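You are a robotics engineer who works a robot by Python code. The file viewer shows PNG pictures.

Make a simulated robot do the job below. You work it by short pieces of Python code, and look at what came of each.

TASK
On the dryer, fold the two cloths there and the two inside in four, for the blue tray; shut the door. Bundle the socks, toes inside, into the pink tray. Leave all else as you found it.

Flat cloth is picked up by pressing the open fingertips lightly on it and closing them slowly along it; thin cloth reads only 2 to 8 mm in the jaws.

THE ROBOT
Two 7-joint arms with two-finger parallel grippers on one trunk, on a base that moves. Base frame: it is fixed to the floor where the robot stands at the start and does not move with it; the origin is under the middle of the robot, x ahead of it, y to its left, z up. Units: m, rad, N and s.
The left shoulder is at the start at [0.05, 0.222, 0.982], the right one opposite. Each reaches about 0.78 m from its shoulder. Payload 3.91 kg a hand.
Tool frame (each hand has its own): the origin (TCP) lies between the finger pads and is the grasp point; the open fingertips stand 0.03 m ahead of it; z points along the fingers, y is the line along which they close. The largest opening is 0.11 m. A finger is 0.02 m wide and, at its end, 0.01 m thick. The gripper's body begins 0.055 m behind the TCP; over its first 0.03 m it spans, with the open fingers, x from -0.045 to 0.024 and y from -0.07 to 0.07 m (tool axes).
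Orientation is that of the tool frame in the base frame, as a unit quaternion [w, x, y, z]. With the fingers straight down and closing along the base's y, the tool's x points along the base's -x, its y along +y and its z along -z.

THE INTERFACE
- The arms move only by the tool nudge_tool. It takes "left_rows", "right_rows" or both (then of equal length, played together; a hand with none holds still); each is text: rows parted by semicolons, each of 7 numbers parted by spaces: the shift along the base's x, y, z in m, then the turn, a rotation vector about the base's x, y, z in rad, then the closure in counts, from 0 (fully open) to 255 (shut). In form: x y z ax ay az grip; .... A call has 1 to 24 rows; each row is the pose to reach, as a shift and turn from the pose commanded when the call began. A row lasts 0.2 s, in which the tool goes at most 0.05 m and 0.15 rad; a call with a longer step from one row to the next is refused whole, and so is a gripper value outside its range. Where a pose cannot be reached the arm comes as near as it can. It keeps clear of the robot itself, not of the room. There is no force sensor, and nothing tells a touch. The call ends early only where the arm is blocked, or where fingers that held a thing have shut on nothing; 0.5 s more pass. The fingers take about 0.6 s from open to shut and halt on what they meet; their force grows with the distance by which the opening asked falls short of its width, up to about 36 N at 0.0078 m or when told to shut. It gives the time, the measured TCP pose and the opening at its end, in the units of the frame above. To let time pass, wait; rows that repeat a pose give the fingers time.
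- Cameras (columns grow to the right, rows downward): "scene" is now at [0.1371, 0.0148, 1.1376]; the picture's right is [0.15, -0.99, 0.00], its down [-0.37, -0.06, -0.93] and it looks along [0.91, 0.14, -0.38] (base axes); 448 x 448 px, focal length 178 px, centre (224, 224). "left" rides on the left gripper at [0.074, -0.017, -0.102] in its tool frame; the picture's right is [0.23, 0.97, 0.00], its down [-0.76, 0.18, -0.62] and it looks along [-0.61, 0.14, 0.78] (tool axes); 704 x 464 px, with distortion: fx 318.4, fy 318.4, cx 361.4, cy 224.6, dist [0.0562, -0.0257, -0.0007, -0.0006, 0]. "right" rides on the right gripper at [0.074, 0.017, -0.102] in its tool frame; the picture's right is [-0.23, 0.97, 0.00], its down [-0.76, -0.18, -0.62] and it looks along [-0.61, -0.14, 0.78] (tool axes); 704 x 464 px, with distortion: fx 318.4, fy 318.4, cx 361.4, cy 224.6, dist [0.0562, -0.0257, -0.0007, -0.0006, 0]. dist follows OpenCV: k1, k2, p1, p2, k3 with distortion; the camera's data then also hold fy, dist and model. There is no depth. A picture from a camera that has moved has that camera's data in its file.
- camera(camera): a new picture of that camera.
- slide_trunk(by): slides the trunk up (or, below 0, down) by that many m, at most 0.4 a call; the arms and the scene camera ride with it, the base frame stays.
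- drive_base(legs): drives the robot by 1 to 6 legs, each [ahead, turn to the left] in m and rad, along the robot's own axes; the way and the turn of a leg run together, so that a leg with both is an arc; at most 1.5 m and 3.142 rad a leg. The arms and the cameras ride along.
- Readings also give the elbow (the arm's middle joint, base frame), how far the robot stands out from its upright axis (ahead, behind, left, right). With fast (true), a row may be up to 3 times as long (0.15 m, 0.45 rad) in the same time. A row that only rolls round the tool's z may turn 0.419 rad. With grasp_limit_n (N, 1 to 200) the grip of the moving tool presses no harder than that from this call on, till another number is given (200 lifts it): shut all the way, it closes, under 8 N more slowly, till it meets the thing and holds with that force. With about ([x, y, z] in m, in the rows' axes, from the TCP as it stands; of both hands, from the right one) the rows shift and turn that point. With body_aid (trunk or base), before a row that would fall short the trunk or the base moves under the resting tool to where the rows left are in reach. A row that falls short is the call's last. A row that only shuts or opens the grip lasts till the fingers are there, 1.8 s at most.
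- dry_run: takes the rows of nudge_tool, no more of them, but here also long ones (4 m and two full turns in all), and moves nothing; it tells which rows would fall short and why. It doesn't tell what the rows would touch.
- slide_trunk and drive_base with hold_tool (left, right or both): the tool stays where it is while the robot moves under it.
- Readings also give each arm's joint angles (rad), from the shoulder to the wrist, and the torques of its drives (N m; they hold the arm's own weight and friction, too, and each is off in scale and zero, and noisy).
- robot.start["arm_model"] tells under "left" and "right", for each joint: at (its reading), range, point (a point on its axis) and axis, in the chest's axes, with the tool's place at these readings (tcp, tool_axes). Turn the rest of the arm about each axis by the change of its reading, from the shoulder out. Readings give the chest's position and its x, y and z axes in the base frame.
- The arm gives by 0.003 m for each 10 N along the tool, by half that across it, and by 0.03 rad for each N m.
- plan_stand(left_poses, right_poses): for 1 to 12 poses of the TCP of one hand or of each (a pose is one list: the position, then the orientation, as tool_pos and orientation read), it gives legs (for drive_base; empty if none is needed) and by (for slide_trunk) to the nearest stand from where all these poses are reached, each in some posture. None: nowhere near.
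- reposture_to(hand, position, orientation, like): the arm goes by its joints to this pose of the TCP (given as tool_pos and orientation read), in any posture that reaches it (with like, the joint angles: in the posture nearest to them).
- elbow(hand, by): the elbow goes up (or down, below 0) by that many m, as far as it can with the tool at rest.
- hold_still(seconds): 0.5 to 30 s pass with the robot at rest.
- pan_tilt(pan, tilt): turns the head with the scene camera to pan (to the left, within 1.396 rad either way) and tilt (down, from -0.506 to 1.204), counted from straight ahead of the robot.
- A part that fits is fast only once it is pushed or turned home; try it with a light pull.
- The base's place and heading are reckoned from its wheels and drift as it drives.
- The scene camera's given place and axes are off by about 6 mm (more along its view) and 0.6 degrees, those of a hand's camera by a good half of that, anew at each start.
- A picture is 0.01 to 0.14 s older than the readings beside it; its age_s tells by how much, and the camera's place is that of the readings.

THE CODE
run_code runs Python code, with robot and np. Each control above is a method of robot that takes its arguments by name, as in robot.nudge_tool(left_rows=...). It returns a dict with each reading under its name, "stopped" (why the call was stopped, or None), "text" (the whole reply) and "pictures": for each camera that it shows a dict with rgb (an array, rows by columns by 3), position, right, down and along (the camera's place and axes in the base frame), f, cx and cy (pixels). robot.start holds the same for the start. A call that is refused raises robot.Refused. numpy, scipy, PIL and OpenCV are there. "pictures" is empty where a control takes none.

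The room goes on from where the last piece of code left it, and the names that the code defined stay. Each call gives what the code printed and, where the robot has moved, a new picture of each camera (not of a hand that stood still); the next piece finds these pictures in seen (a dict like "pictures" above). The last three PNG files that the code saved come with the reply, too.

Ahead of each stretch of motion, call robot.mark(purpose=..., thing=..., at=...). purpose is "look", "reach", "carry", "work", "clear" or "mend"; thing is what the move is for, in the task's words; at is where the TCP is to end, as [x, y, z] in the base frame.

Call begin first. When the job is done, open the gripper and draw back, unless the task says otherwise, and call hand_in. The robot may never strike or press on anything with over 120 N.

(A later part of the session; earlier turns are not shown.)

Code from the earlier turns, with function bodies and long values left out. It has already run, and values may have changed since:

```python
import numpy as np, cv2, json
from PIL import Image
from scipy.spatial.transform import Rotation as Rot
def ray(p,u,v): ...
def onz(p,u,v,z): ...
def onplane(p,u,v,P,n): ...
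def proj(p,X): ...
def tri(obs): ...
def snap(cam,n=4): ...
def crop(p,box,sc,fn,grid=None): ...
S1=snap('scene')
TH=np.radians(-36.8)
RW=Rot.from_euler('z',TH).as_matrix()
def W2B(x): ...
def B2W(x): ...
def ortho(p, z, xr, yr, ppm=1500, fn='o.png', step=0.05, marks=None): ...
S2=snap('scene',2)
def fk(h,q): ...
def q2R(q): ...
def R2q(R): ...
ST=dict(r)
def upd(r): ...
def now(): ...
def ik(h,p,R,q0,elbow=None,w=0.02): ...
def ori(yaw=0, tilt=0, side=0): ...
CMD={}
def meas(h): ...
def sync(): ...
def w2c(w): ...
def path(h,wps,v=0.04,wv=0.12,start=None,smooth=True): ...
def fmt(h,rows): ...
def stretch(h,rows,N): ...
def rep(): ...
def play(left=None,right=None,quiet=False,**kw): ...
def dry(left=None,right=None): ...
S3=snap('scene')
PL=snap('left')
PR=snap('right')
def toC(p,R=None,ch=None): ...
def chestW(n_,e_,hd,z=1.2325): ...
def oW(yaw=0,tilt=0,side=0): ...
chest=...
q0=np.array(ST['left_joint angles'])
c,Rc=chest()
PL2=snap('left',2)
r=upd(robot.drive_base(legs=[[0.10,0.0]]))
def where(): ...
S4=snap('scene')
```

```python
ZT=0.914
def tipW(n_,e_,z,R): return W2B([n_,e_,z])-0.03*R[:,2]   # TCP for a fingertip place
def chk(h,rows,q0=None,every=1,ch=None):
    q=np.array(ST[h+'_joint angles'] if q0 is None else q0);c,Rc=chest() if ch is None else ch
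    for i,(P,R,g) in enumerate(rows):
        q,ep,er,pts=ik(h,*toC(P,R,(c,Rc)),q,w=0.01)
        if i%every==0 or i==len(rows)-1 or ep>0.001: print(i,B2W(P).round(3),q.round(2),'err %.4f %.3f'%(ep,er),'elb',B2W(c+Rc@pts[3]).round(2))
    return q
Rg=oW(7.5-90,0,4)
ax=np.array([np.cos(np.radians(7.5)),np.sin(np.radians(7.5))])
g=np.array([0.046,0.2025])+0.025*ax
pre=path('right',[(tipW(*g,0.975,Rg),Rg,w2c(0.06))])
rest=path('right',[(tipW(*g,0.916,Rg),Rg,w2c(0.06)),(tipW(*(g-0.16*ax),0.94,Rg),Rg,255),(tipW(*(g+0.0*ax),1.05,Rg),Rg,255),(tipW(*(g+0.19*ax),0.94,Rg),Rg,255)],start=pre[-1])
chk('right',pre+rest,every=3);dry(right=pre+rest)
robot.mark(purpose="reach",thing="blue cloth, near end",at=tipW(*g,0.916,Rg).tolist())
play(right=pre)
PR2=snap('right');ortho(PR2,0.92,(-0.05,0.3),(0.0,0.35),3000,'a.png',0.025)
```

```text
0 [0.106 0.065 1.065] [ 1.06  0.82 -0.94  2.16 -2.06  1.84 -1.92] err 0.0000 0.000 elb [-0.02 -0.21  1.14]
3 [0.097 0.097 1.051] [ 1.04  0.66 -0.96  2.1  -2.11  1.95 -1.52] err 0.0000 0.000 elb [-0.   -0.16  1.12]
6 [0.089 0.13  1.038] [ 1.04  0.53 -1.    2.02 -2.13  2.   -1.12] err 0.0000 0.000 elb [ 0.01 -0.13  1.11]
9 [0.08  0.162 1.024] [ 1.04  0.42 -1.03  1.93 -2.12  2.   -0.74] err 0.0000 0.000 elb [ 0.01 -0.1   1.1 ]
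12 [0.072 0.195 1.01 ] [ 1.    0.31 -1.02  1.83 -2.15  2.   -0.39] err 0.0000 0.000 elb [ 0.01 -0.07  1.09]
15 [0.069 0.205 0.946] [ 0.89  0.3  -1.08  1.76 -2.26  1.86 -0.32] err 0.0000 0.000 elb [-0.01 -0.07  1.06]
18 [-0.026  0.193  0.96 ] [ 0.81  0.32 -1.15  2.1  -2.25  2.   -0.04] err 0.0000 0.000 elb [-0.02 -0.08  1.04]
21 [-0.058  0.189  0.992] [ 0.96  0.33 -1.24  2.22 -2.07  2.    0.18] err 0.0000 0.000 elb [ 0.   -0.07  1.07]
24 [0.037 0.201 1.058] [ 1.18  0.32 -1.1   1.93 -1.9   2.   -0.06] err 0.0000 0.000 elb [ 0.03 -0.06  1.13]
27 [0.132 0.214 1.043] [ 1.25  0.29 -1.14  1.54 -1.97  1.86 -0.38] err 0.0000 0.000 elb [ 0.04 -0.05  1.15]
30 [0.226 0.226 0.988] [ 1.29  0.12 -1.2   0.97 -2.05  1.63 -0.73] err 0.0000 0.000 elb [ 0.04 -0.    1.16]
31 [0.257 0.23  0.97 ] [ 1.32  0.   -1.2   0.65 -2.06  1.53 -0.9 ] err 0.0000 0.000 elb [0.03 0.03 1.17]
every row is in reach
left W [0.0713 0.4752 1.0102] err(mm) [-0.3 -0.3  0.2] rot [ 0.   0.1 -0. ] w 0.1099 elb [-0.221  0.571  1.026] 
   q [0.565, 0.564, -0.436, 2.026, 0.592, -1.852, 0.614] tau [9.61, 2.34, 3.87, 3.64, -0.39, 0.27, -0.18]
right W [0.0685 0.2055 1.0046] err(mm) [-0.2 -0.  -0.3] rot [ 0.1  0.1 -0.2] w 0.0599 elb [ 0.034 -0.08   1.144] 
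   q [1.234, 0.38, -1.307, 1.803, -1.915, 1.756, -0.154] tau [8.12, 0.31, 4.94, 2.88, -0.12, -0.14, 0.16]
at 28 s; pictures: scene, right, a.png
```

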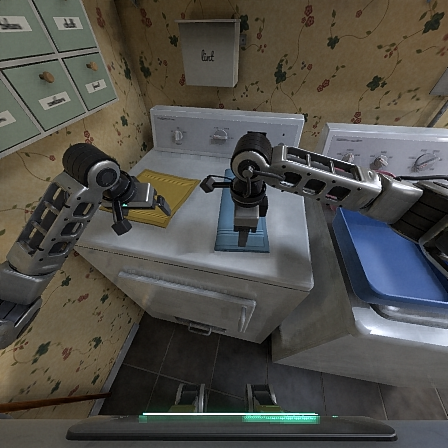

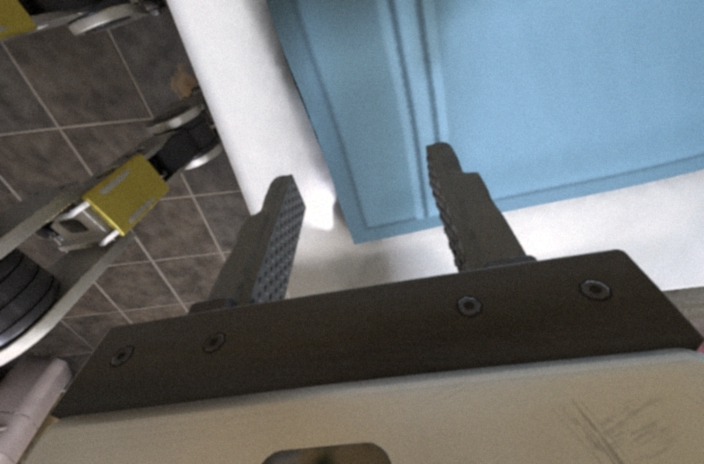

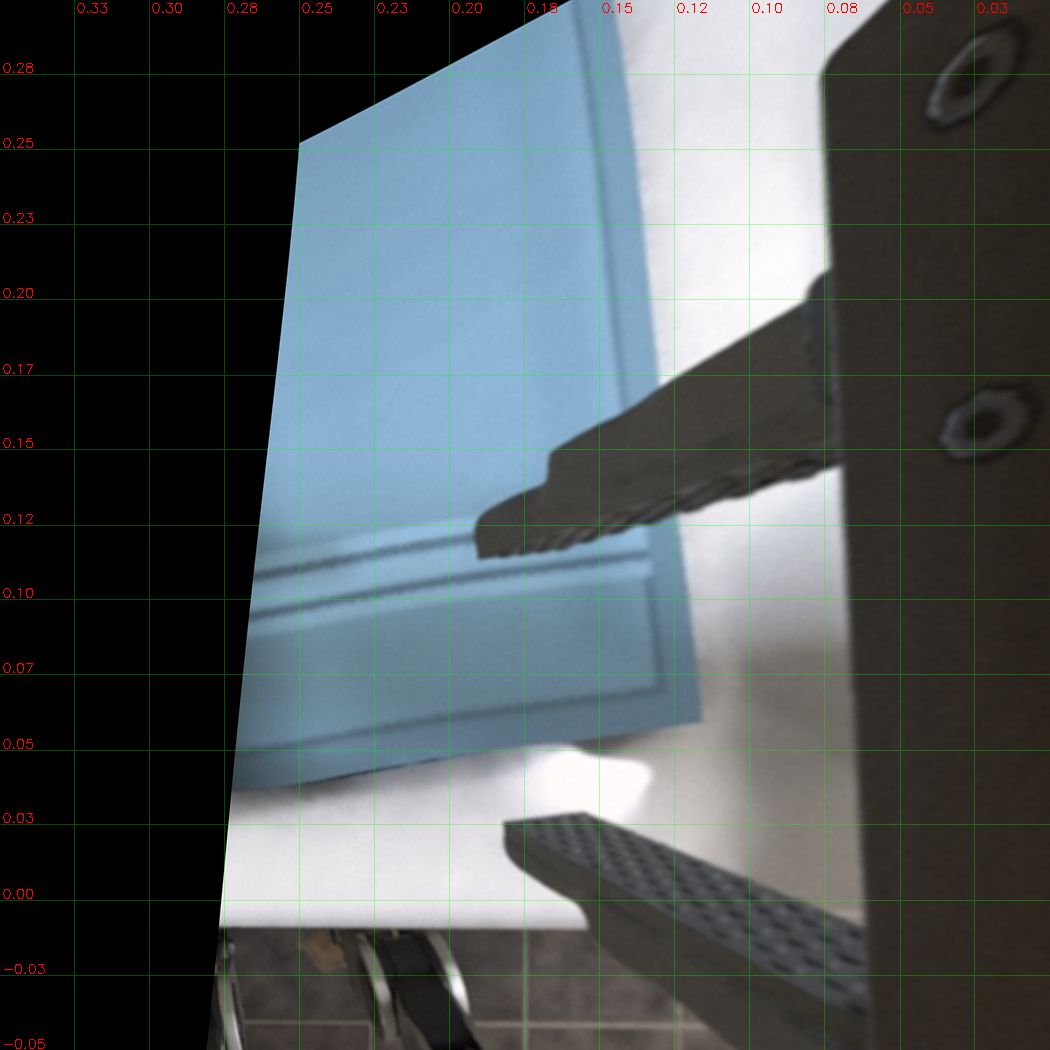

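```python
def tipz(h): 
    p,R=meas(h);return (p+0.03*R[:,2])[2]
def give(h): return (meas(h)[0]-CMD[h][0])[2]*1000
def touch(h,xy,R,z0,zmin,step=0.003,lim=1.5):
    z=z0
    while True:
        play(**{h:path(h,[(tipW(*xy,z,R),R,None)],v=0.02)},quiet=True)
        print('cmd %.4f tip %.4f give %.1f'%(z,tipz(h),give(h)),ST[h+'_joint torques'],np.degrees(Rot.from_matrix(meas(h)[1]@R.T).as_rotvec()).round(1))
        if give(h)>lim or z<=zmin+1e-6: return z
        z=max(zmin,z-step)
zc=touch('right',g,Rg,0.924,0.909,step=0.004)
```

```text
cmd 0.9240 tip 0.9255 give 1.5 [6.99, -0.25, 3.84, 2.52, -0.12, -0.17, 0.18] [ 0. -0.  0.]
cmd 0.9200 tip 0.9240 give 4.0 [5.88, 0.29, 3.0, 1.96, -0.02, -0.38, 0.14] [-0.1 -0.3  0. ]
at 29 s; pictures: scene, right
```

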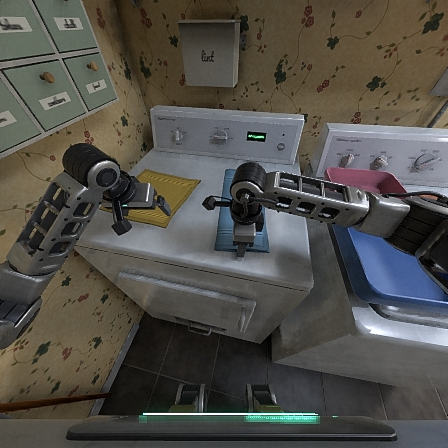

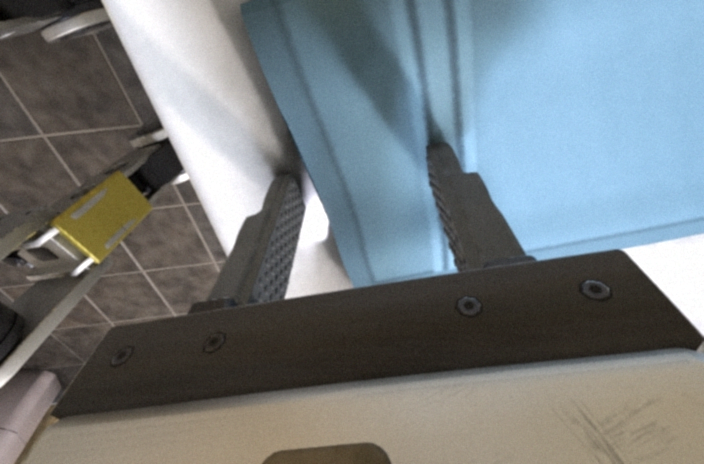

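```python
play(right=path('right',[(None,None,255,0.04,10),(None,None,255,0.04,2)]))
print(tipz('right'))
P=snap('right');crop(P,(150,0,550,300),3,'a.png')
```

```text
left W [0.0707 0.4753 1.0104] err(mm) [-0.8 -0.2  0.4] rot [0. 0. 0.] w 0.1099 elb [-0.221  0.571  1.026] 
   q [0.565, 0.564, -0.436, 2.026, 0.592, -1.852, 0.614] tau [10.29, 2.35, 3.91, 3.42, -0.42, 0.27, -0.12]
right W [0.0692 0.2059 0.9553] err(mm) [0.5 0.4 5.4] rot [ 0.1 -0.8 -0.2] w 0.0122 elb [ 0.025 -0.084  1.122] 
   q [1.155, 0.391, -1.375, 1.775, -2.019, 1.651, -0.173] tau [4.56, 0.66, 1.92, 1.92, 0.59, 0.14, 0.09]
0.9253999556753112
at 32 s; pictures: scene, right, a.png
```

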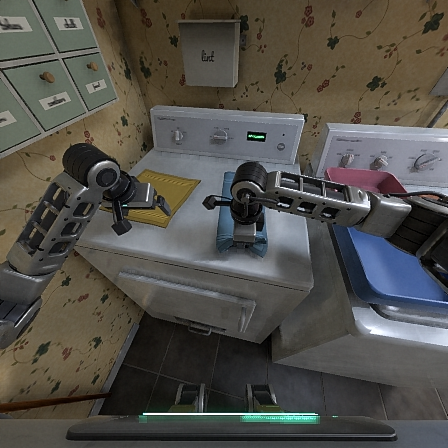

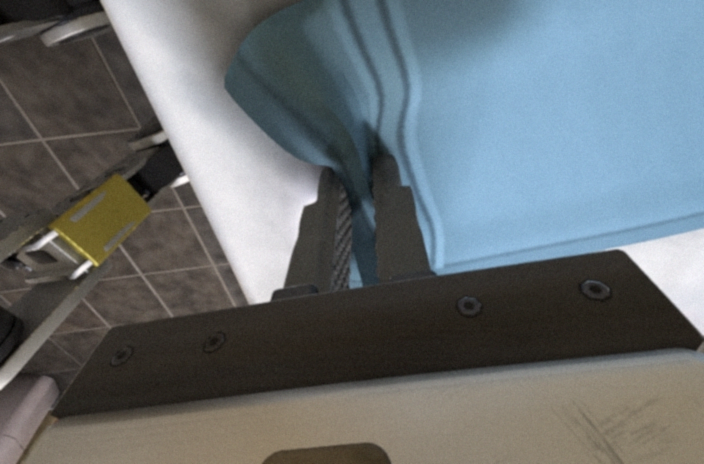

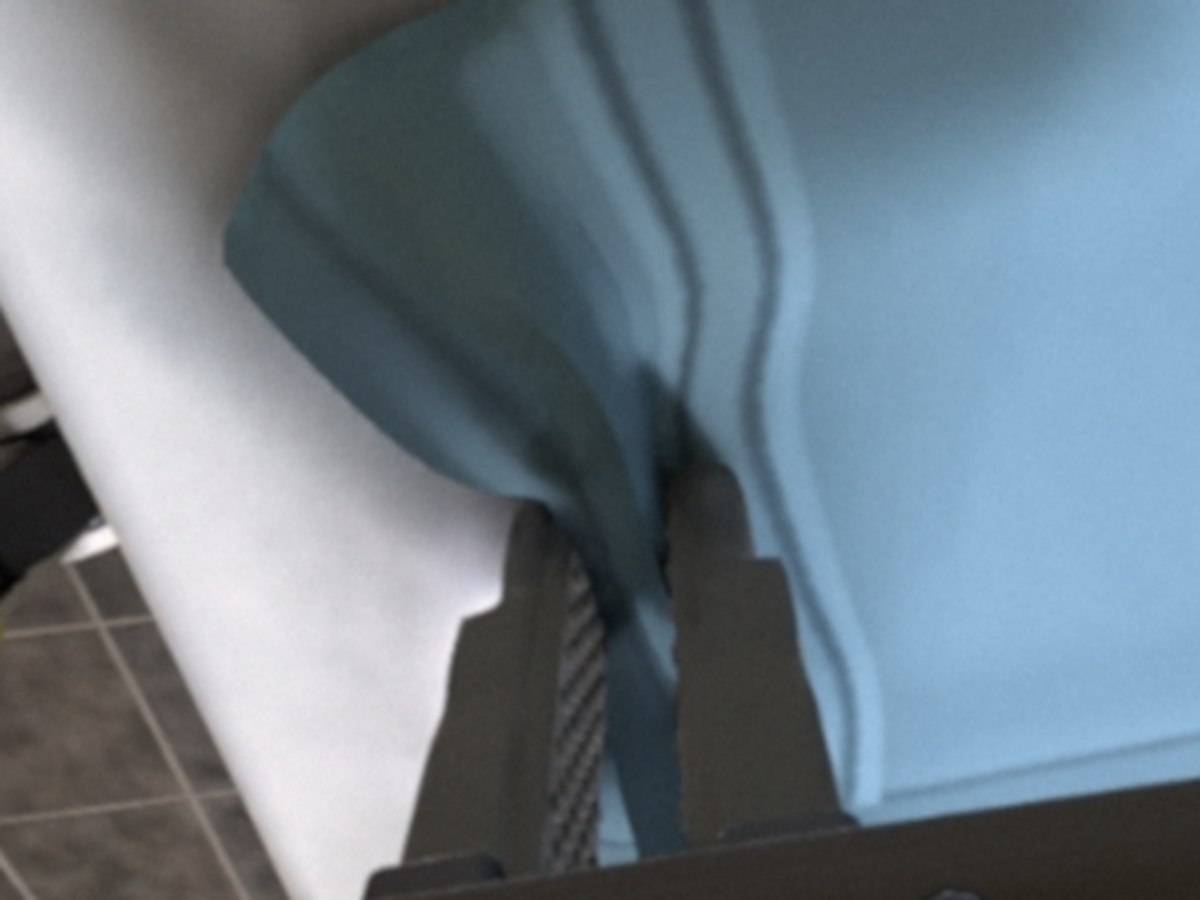

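```python
robot.mark(purpose="work",thing="blue cloth, draw in and fold",at=tipW(*(g+0.15*ax),0.945,Rg).tolist())
play(right=path('right',[(tipW(*(g-0.015*ax),0.942,Rg),Rg,255,0.015),(tipW(*(g-0.135*ax),0.955,Rg),Rg,255,0.025)]))
S5=snap('scene');P=snap('right',2);PL3=snap('left',2)
crop(S5,(150,140,330,320),7,'a.png');ortho(S5,0.925,(-0.15,0.5),(0.0,0.45),1800,'b.png',0.05)
```

```text
left W [0.0711 0.4753 1.0102] err(mm) [-0.5 -0.2  0.2] rot [ 0.   0.1 -0. ] w 0.1099 elb [-0.221  0.571  1.026] 
   q [0.565, 0.564, -0.436, 2.026, 0.592, -1.852, 0.614] tau [9.87, 2.54, 3.39, 3.16, -0.36, 0.2, -0.11]
right W [-0.066   0.1877  0.9849] err(mm) [-0.8 -0.2 -0. ] rot [-0.3 -0.1 -0.2] w 0.0111 elb [ 0.032 -0.077  1.137] 
   q [1.222, 0.374, -1.501, 2.238, -1.934, 1.749, 0.325] tau [6.27, -0.55, 4.35, 2.34, 0.03, -0.03, 0.08]
at 34 s; pictures: scene, right, a.png, b.png
```

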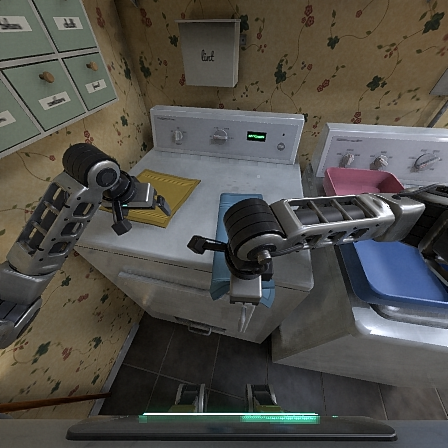

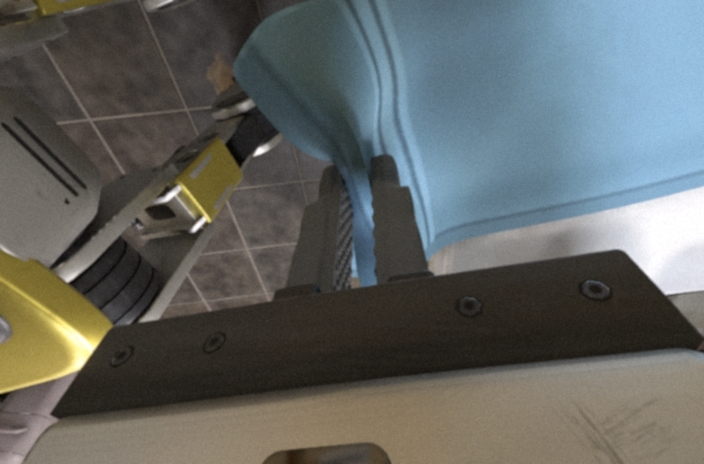

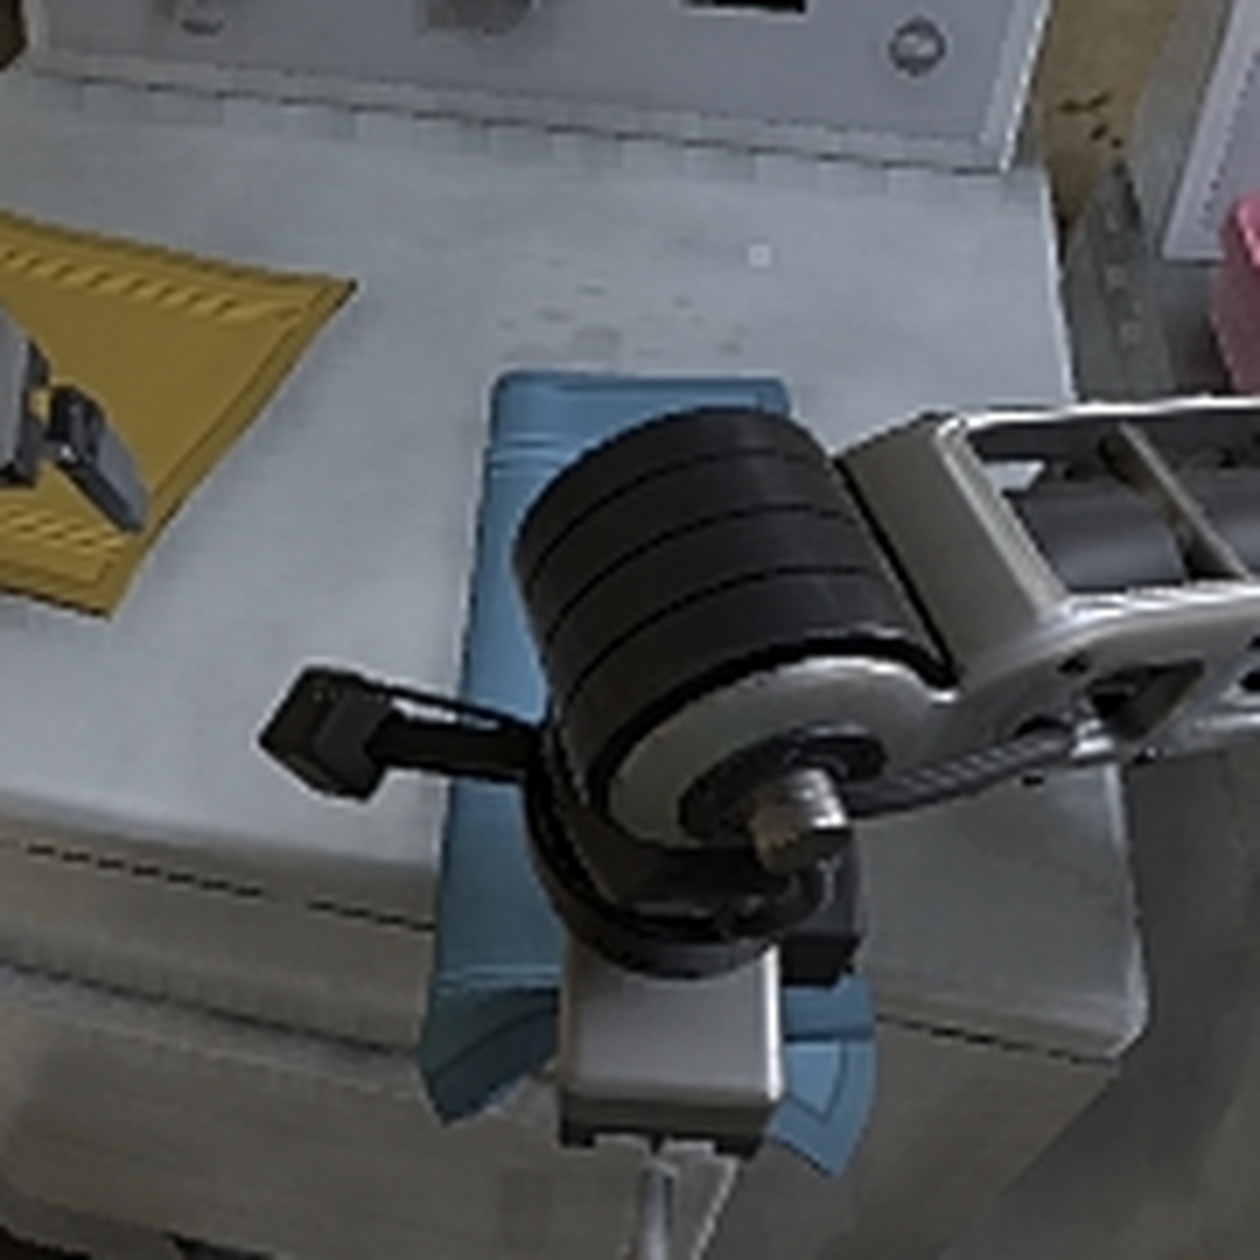

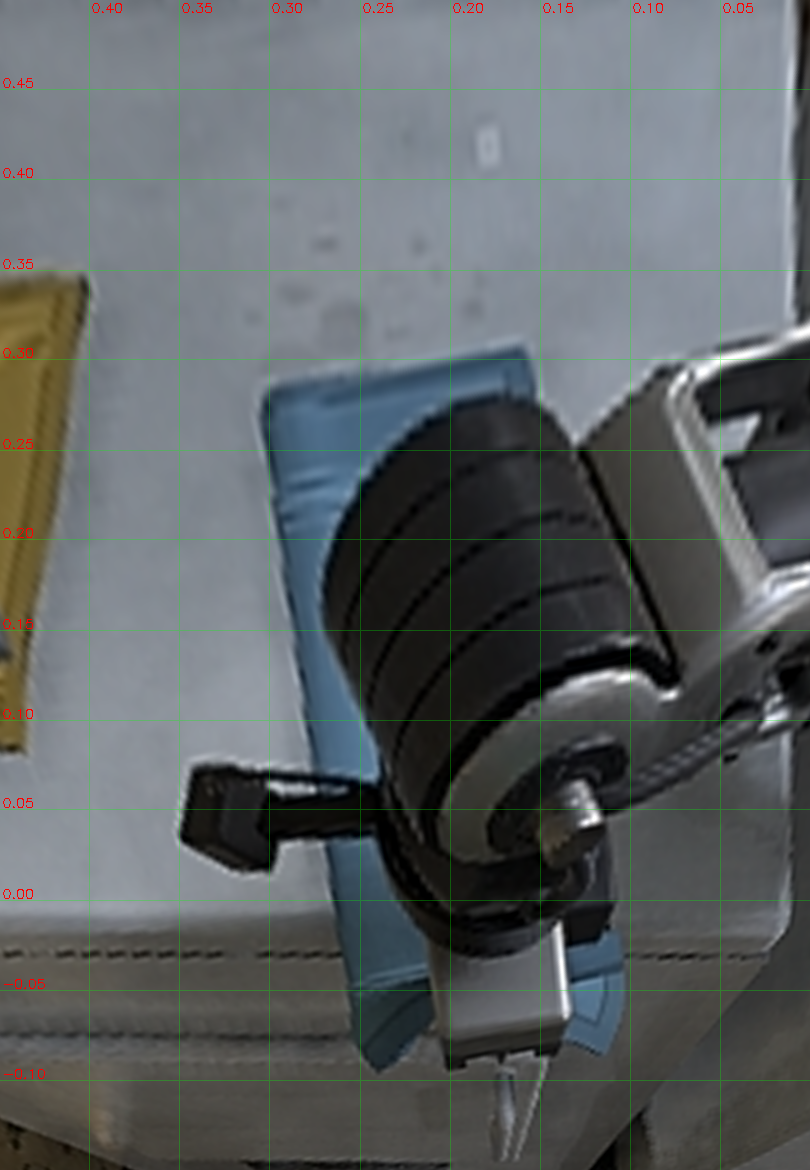

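```python
g0=g-0.135*ax
fl=g0+(0.15-0.045)*ax     # fold line after the further draw
def arc(fl,ax,r0,r1,H,z0,z1,Rf,n_=14,grip=255):
    w=[]
    for i in range(1,n_+1):
        t=i/n_;a=np.pi*t;r_=r0+(r1-r0)*t
        xy=fl-ax*r_*np.cos(a);z=z0+(z1-z0)*t+H*np.sin(a);R=Rf(t)
        w.append((tipW(*xy,z,R),R,grip,0.048))
    return w
Rf=lambda t: oW(7.5-90,0,4-26*t)
rows=path('right',[(tipW(*(g0-0.045*ax),0.962,Rg),Rg,255,0.025)]+arc(fl,ax,0.15,0.128,0.10,0.962,0.968,Rf))
chk('right',rows,every=3);r=dry(right=rows)
if 'every row' in r['text']:
    play(right=rows)
    S6=snap('scene');P=snap('right',2);PL3=snap('left',2)
    crop(S6,(150,140,330,320),7,'a.png');ortho(S6,0.935,(-0.1,0.4),(0.0,0.45),2000,'b.png',0.05);Image.fromarray(PL3['rgb']).save('c.png')
```

```text
0 [-0.087  0.185  0.988] [ 1.21  0.35 -1.51  2.3  -1.93  1.77  0.4 ] err 0.0000 0.000 elb [ 0.03 -0.07  1.13]
3 [-0.09   0.185  1.036] [ 1.28  0.33 -1.36  2.29 -1.72  1.84  0.42] err 0.0000 0.000 elb [ 0.04 -0.06  1.15]
6 [-0.017  0.194  1.084] [ 1.36  0.36 -1.21  2.01 -1.54  1.89  0.13] err 0.0000 0.000 elb [ 0.04 -0.07  1.18]
9 [0.077 0.207 1.092] [ 1.41  0.31 -1.21  1.56 -1.54  1.93 -0.24] err 0.0000 0.000 elb [ 0.05 -0.06  1.19]
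12 [0.152 0.216 1.058] [ 1.43  0.16 -1.26  1.04 -1.6   1.91 -0.6 ] err 0.0000 0.000 elb [ 0.05 -0.01  1.2 ]
15 [0.179 0.22  0.996] [ 1.39 -0.01 -1.32  0.59 -1.64  1.86 -0.88] err 0.0000 0.000 elb [0.03 0.04 1.18]
every row is in reach
left W [0.0711 0.4752 1.0103] err(mm) [-0.4 -0.3  0.3] rot [0. 0. 0.] w 0.1099 elb [-0.223  0.571  1.028] 
   q [0.56, 0.565, -0.438, 2.025, 0.588, -1.843, 0.614] tau [9.46, 2.72, 3.59, 3.41, -0.35, 0.24, -0.11]
right W [0.1783 0.2196 0.9956] err(mm) [-0.8 -0.5 -0.2] rot [-0.3 -0.1 -0. ] w 0.0113 elb [0.036 0.036 1.197] 
   q [1.44, 0.003, -1.522, 0.607, -1.449, 1.787, -0.873] tau [10.63, 0.26, 2.96, 1.69, 0.16, 0.19, 0.15]
at 38 s; pictures: scene, right, a.png, b.png, c.png
```

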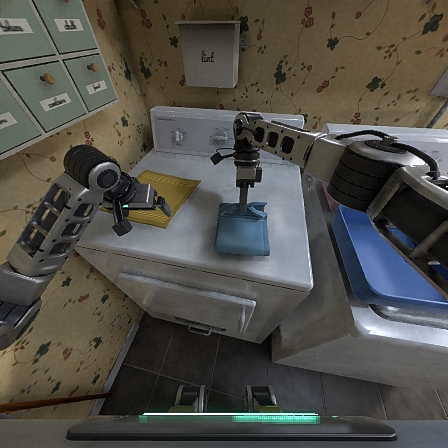

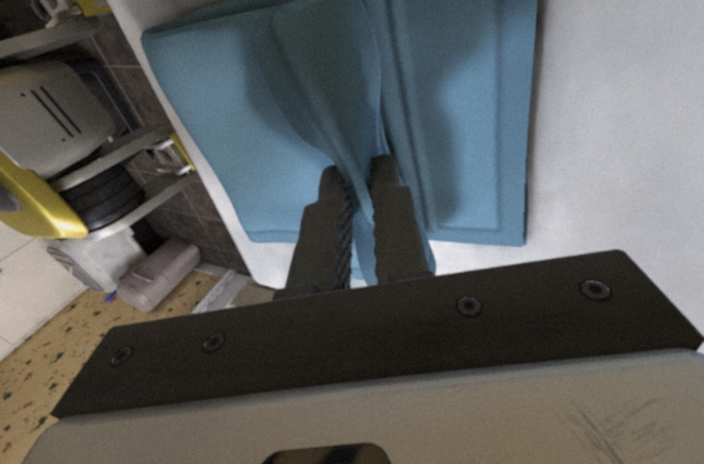

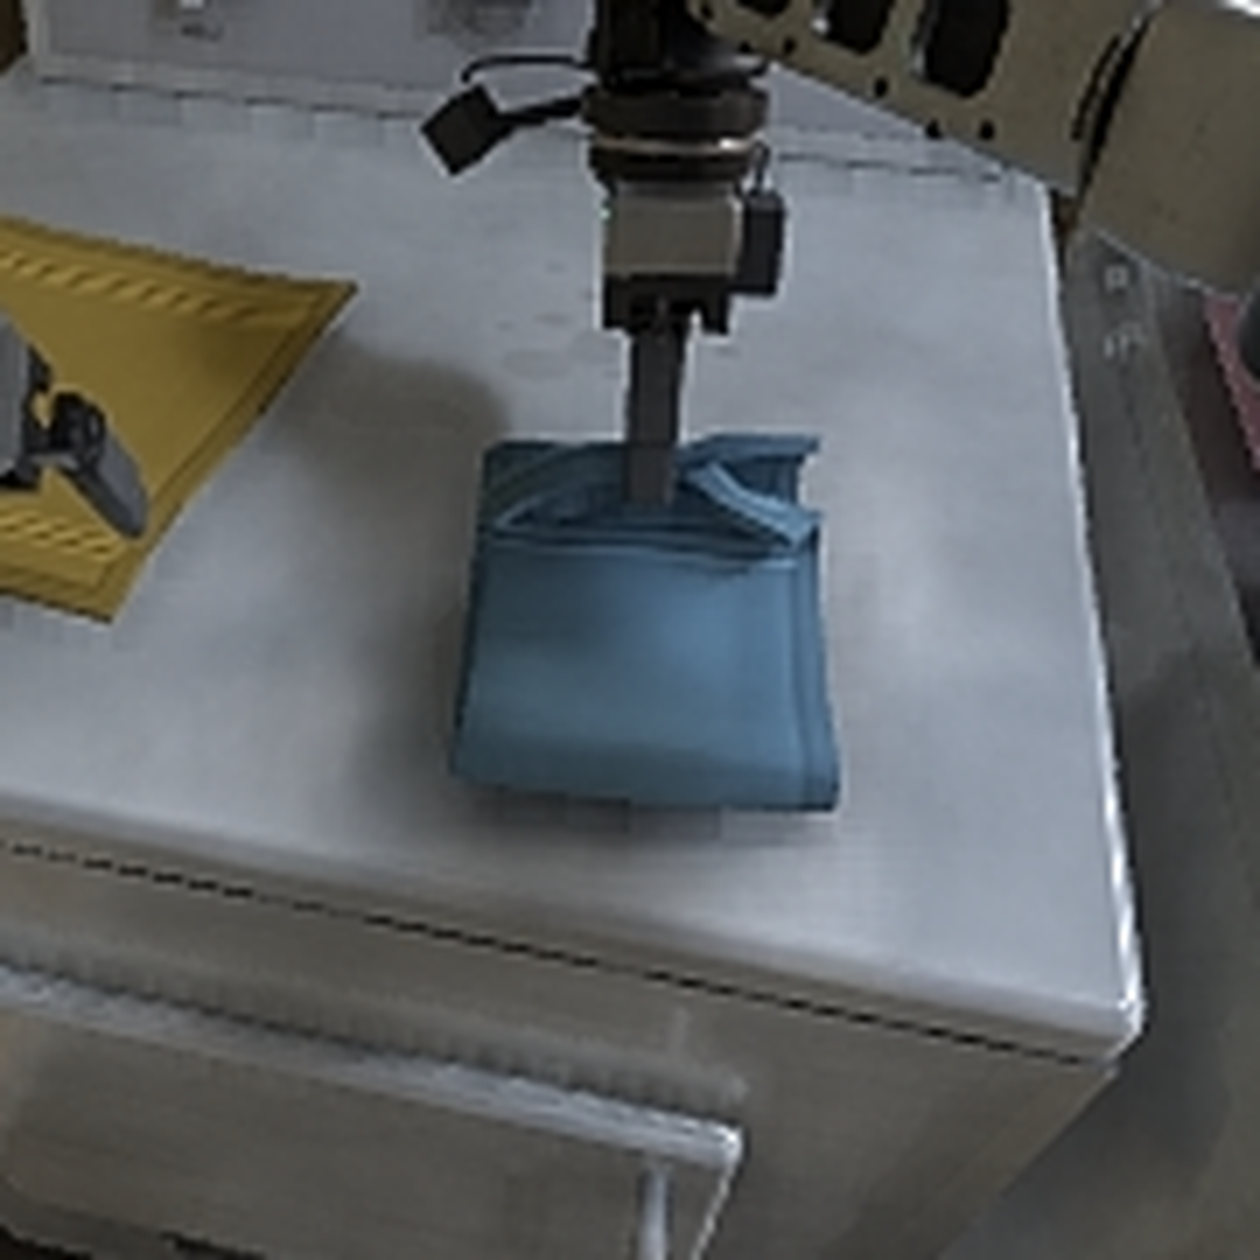

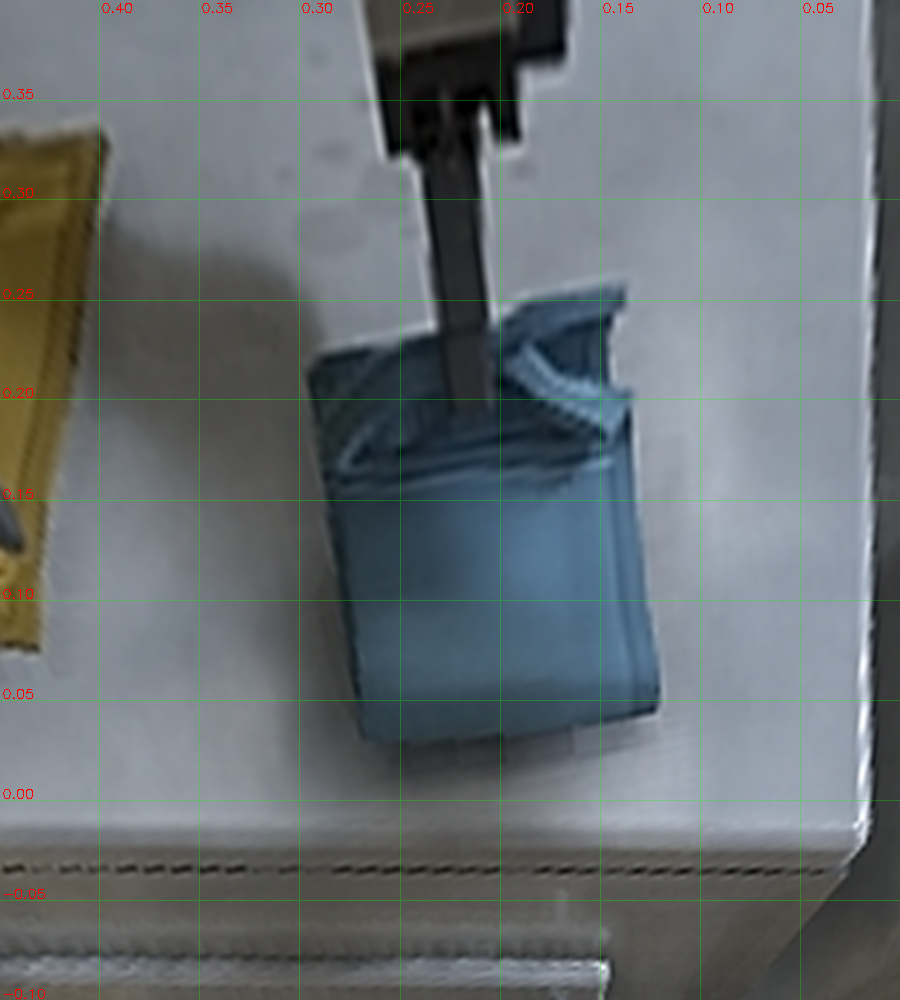

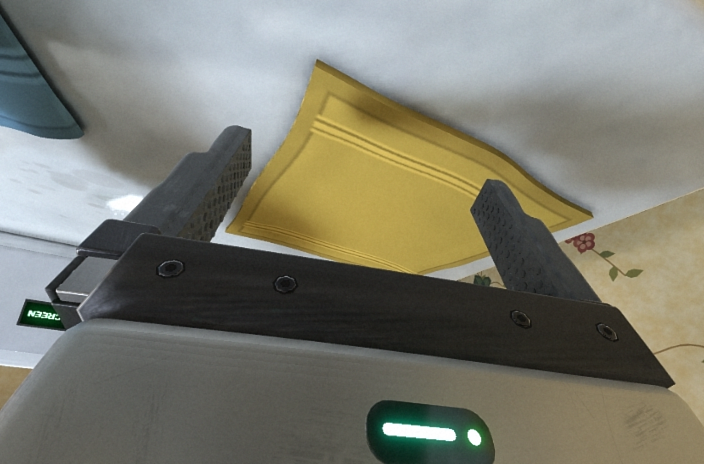

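```python
gt=fl+0.128*ax
R1=oW(7.5-90,0,3);R2=oW(7.5-90,0,8)
rows=path('right',[(None,None,w2c(0.045),0.04,3),(tipW(*(gt+0.075*ax),0.972,R1),R1,w2c(0.045),0.02),(tipW(*(gt+0.095*ax),1.02,R2),R2,w2c(0.06),0.025)])
robot.mark(purpose="clear",thing="blue cloth",at=rows[-1][0].tolist())
r=dry(right=rows)
if 'every row' in r['text']:
    play(right=rows)
    S6=snap('scene');P=snap('right',2);PL3=snap('left',2)
    crop(S6,(190,170,300,280),11,'a.png');ortho(S6,0.935,(-0.05,0.35),(0.05,0.4),2500,'b.png',0.05)
```

```text
every row is in reach
left W [0.0711 0.4753 1.0101] err(mm) [-0.4 -0.2  0.1] rot [ 0.   0.1 -0. ] w 0.1099 elb [-0.223  0.571  1.028] 
   q [0.56, 0.565, -0.438, 2.026, 0.588, -1.843, 0.614] tau [10.13, 2.12, 4.05, 3.07, -0.37, 0.21, -0.12]
right W [0.2575 0.2296 1.0497] err(mm) [-0.5 -0.8 -0. ] rot [ 0.1 -0.2 -0.1] w 0.0605 elb [0.045 0.005 1.237] 
   q [1.576, 0.11, -1.571, 0.845, -1.669, 1.475, -0.756] tau [11.23, -0.21, 4.05, 0.17, -0.04, -0.08, 0.11]
at 41 s; pictures: scene, right, a.png, b.png
```

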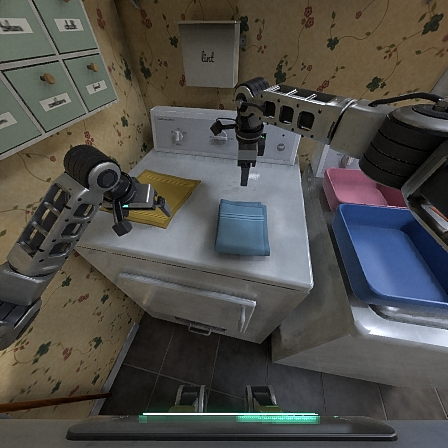

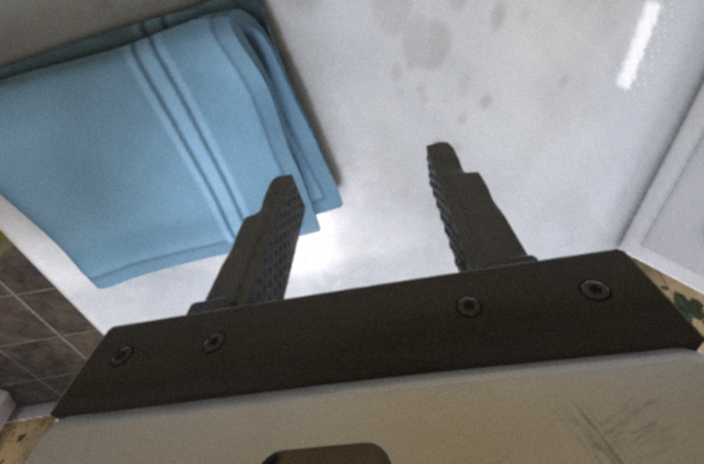

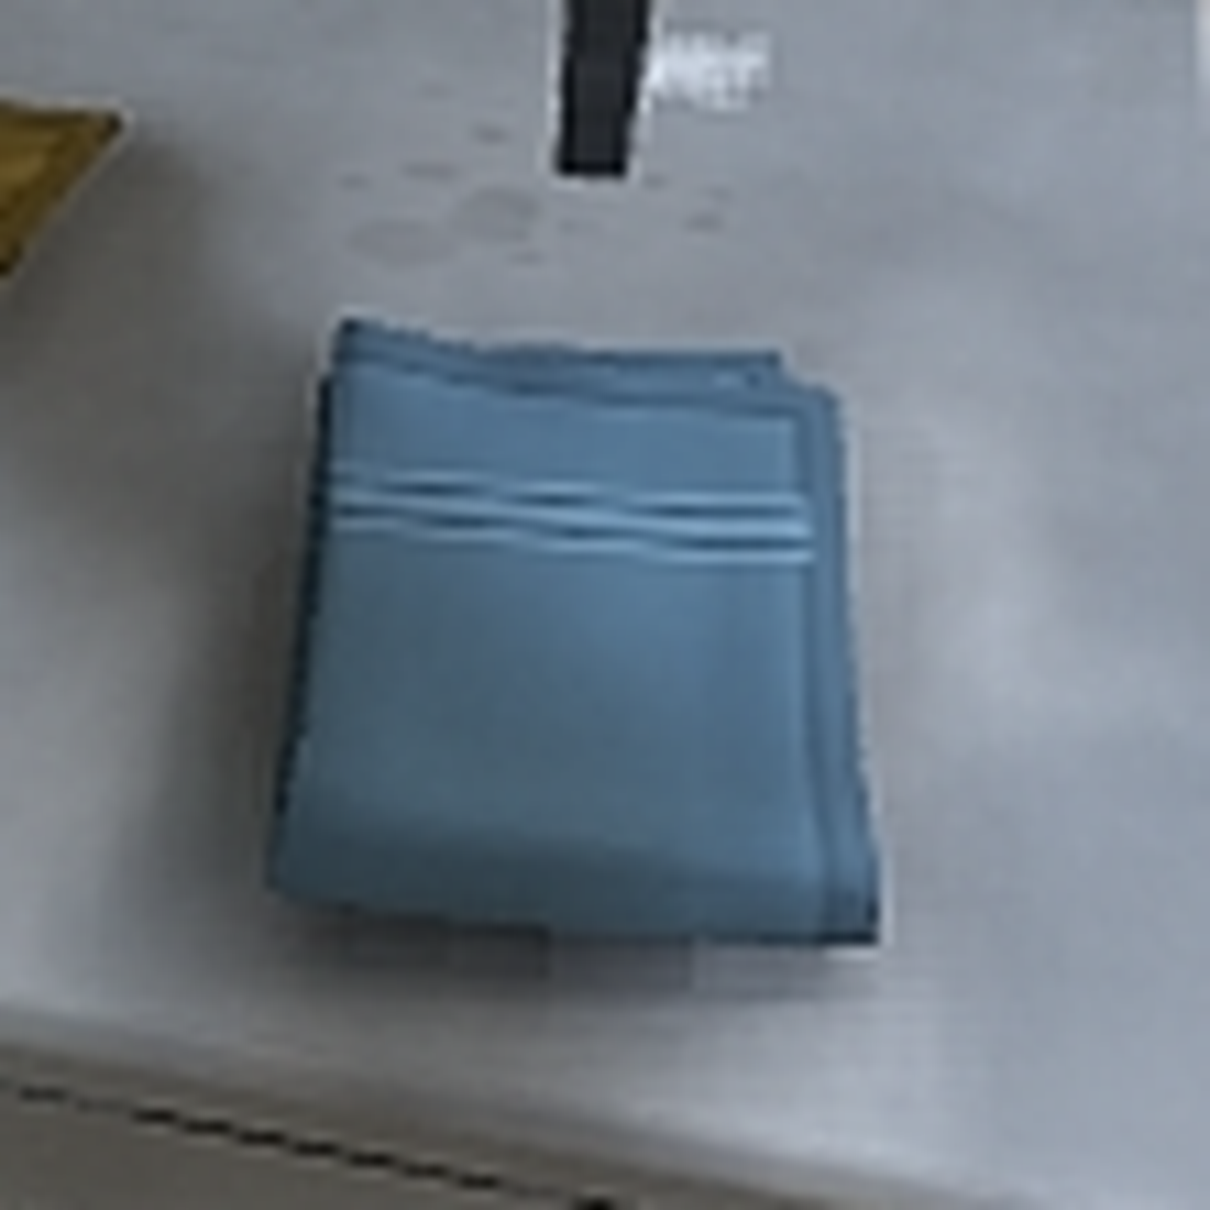

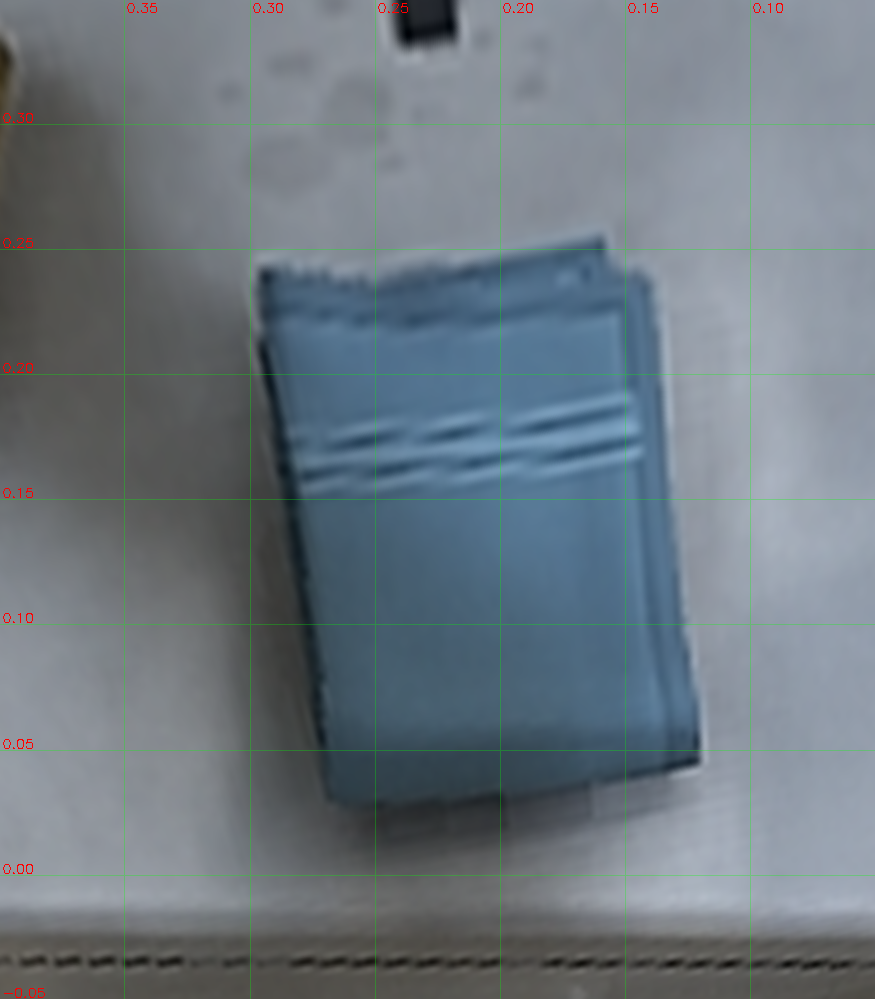

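```python
for z,fn in ((1.0,'a.png'),(0.925,'b.png')):
    ims=[]
    for p in (S6,S1,S2):
        ortho(p,z,(-0.12,0.55),(-0.4,0.0),1300,'t.png',0.05);ims.append(np.array(Image.open('t.png')))
    Image.fromarray(np.hstack(ims)).save(fn)
import os;os.remove('t.png')
```

```text
at 41 s; pictures: a.png, b.png
```

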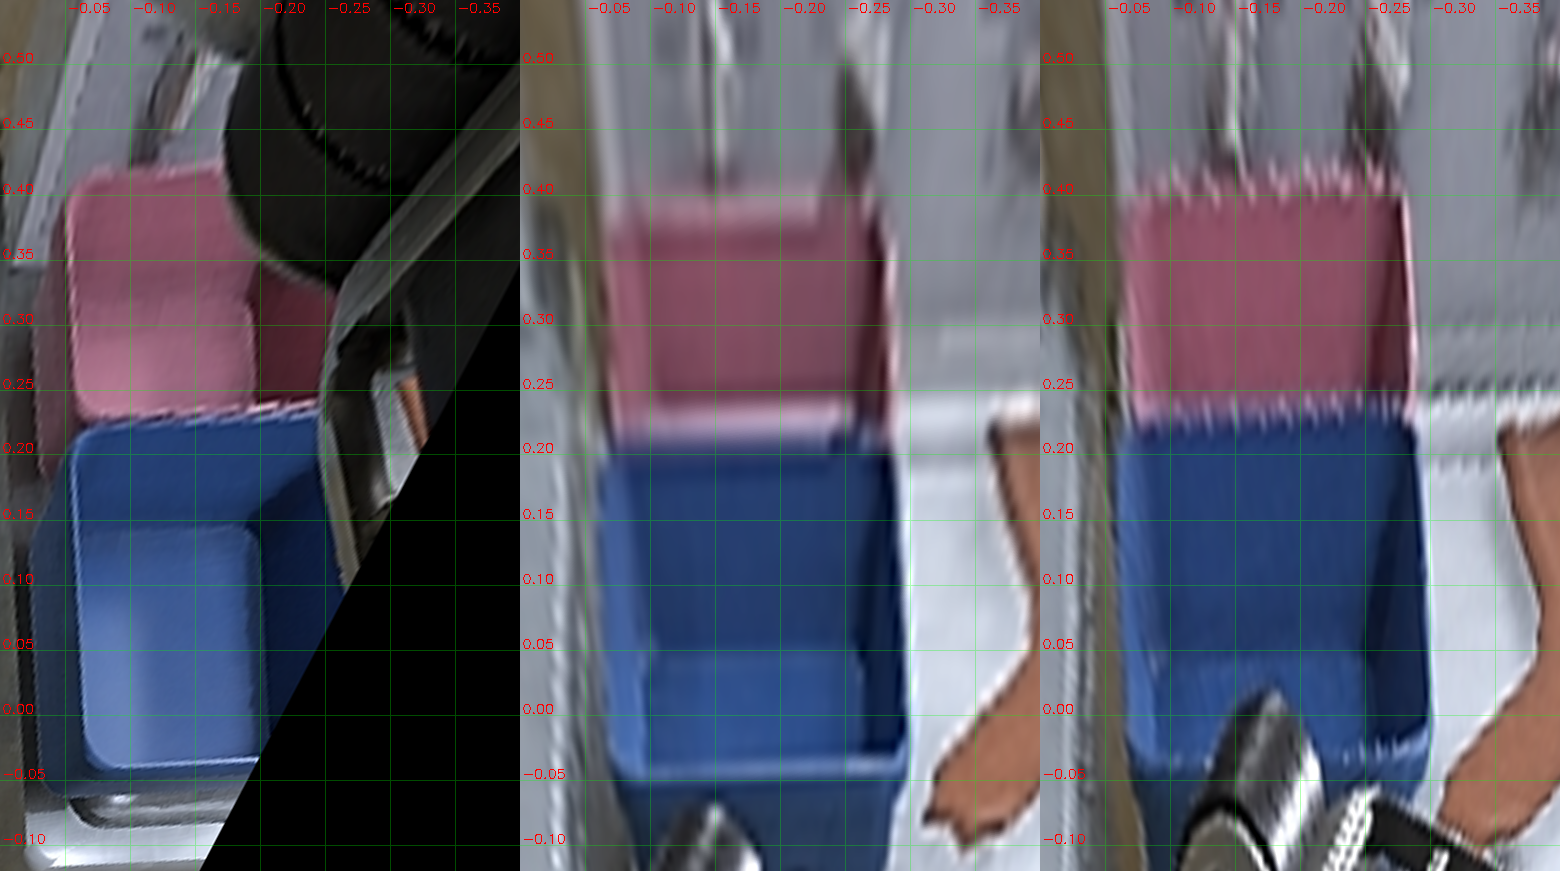

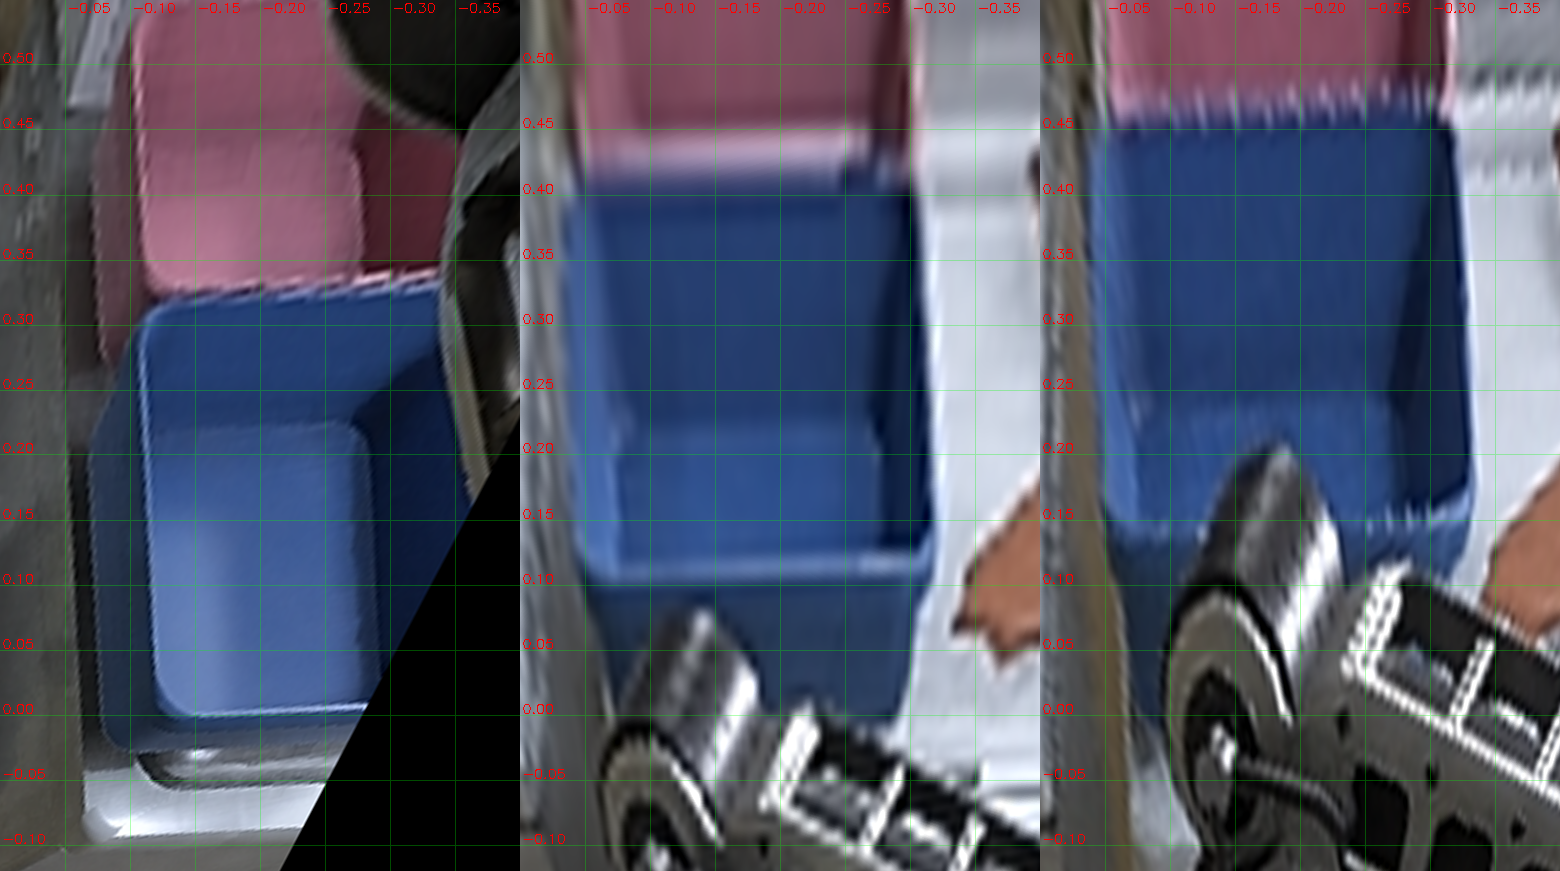

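```python
ax=np.array([np.cos(np.radians(7)),np.sin(np.radians(7))])
Rg=oW(7-90,0,8);g=np.array([0.030,0.201])+0.034*ax
robot.mark(purpose="reach",thing="folded blue cloth",at=tipW(*g,0.925,Rg).tolist())
play(right=path('right',[(tipW(*(g+0.03*ax),0.99,Rg),Rg,w2c(0.08)),(tipW(*g,0.965,Rg),Rg,w2c(0.08),0.02),(tipW(*g,0.930,Rg),Rg,w2c(0.08),0.015)]))
print(tipz('right'))
P=snap('right');crop(P,(150,0,600,330),2.5,'a.png')
```

```text
left W [0.0711 0.4753 1.0102] err(mm) [-0.4 -0.2  0.2] rot [0. 0. 0.] w 0.1099 elb [-0.223  0.571  1.028] 
   q [0.56, 0.565, -0.438, 2.026, 0.588, -1.843, 0.614] tau [9.68, 2.07, 4.25, 3.09, -0.38, 0.26, -0.1]
right W [0.0591 0.2047 0.96  ] err(mm) [-0.5  0.1  0.3] rot [-0.3 -0.1  0.1] w 0.0802 elb [ 0.043 -0.083  1.193] 
   q [1.431, 0.401, -1.707, 1.854, -1.894, 1.429, 0.005] tau [7.93, 0.0, 4.53, 2.04, -0.11, -0.15, 0.17]
0.9303077554370127
at 43 s; pictures: scene, right, a.png
```

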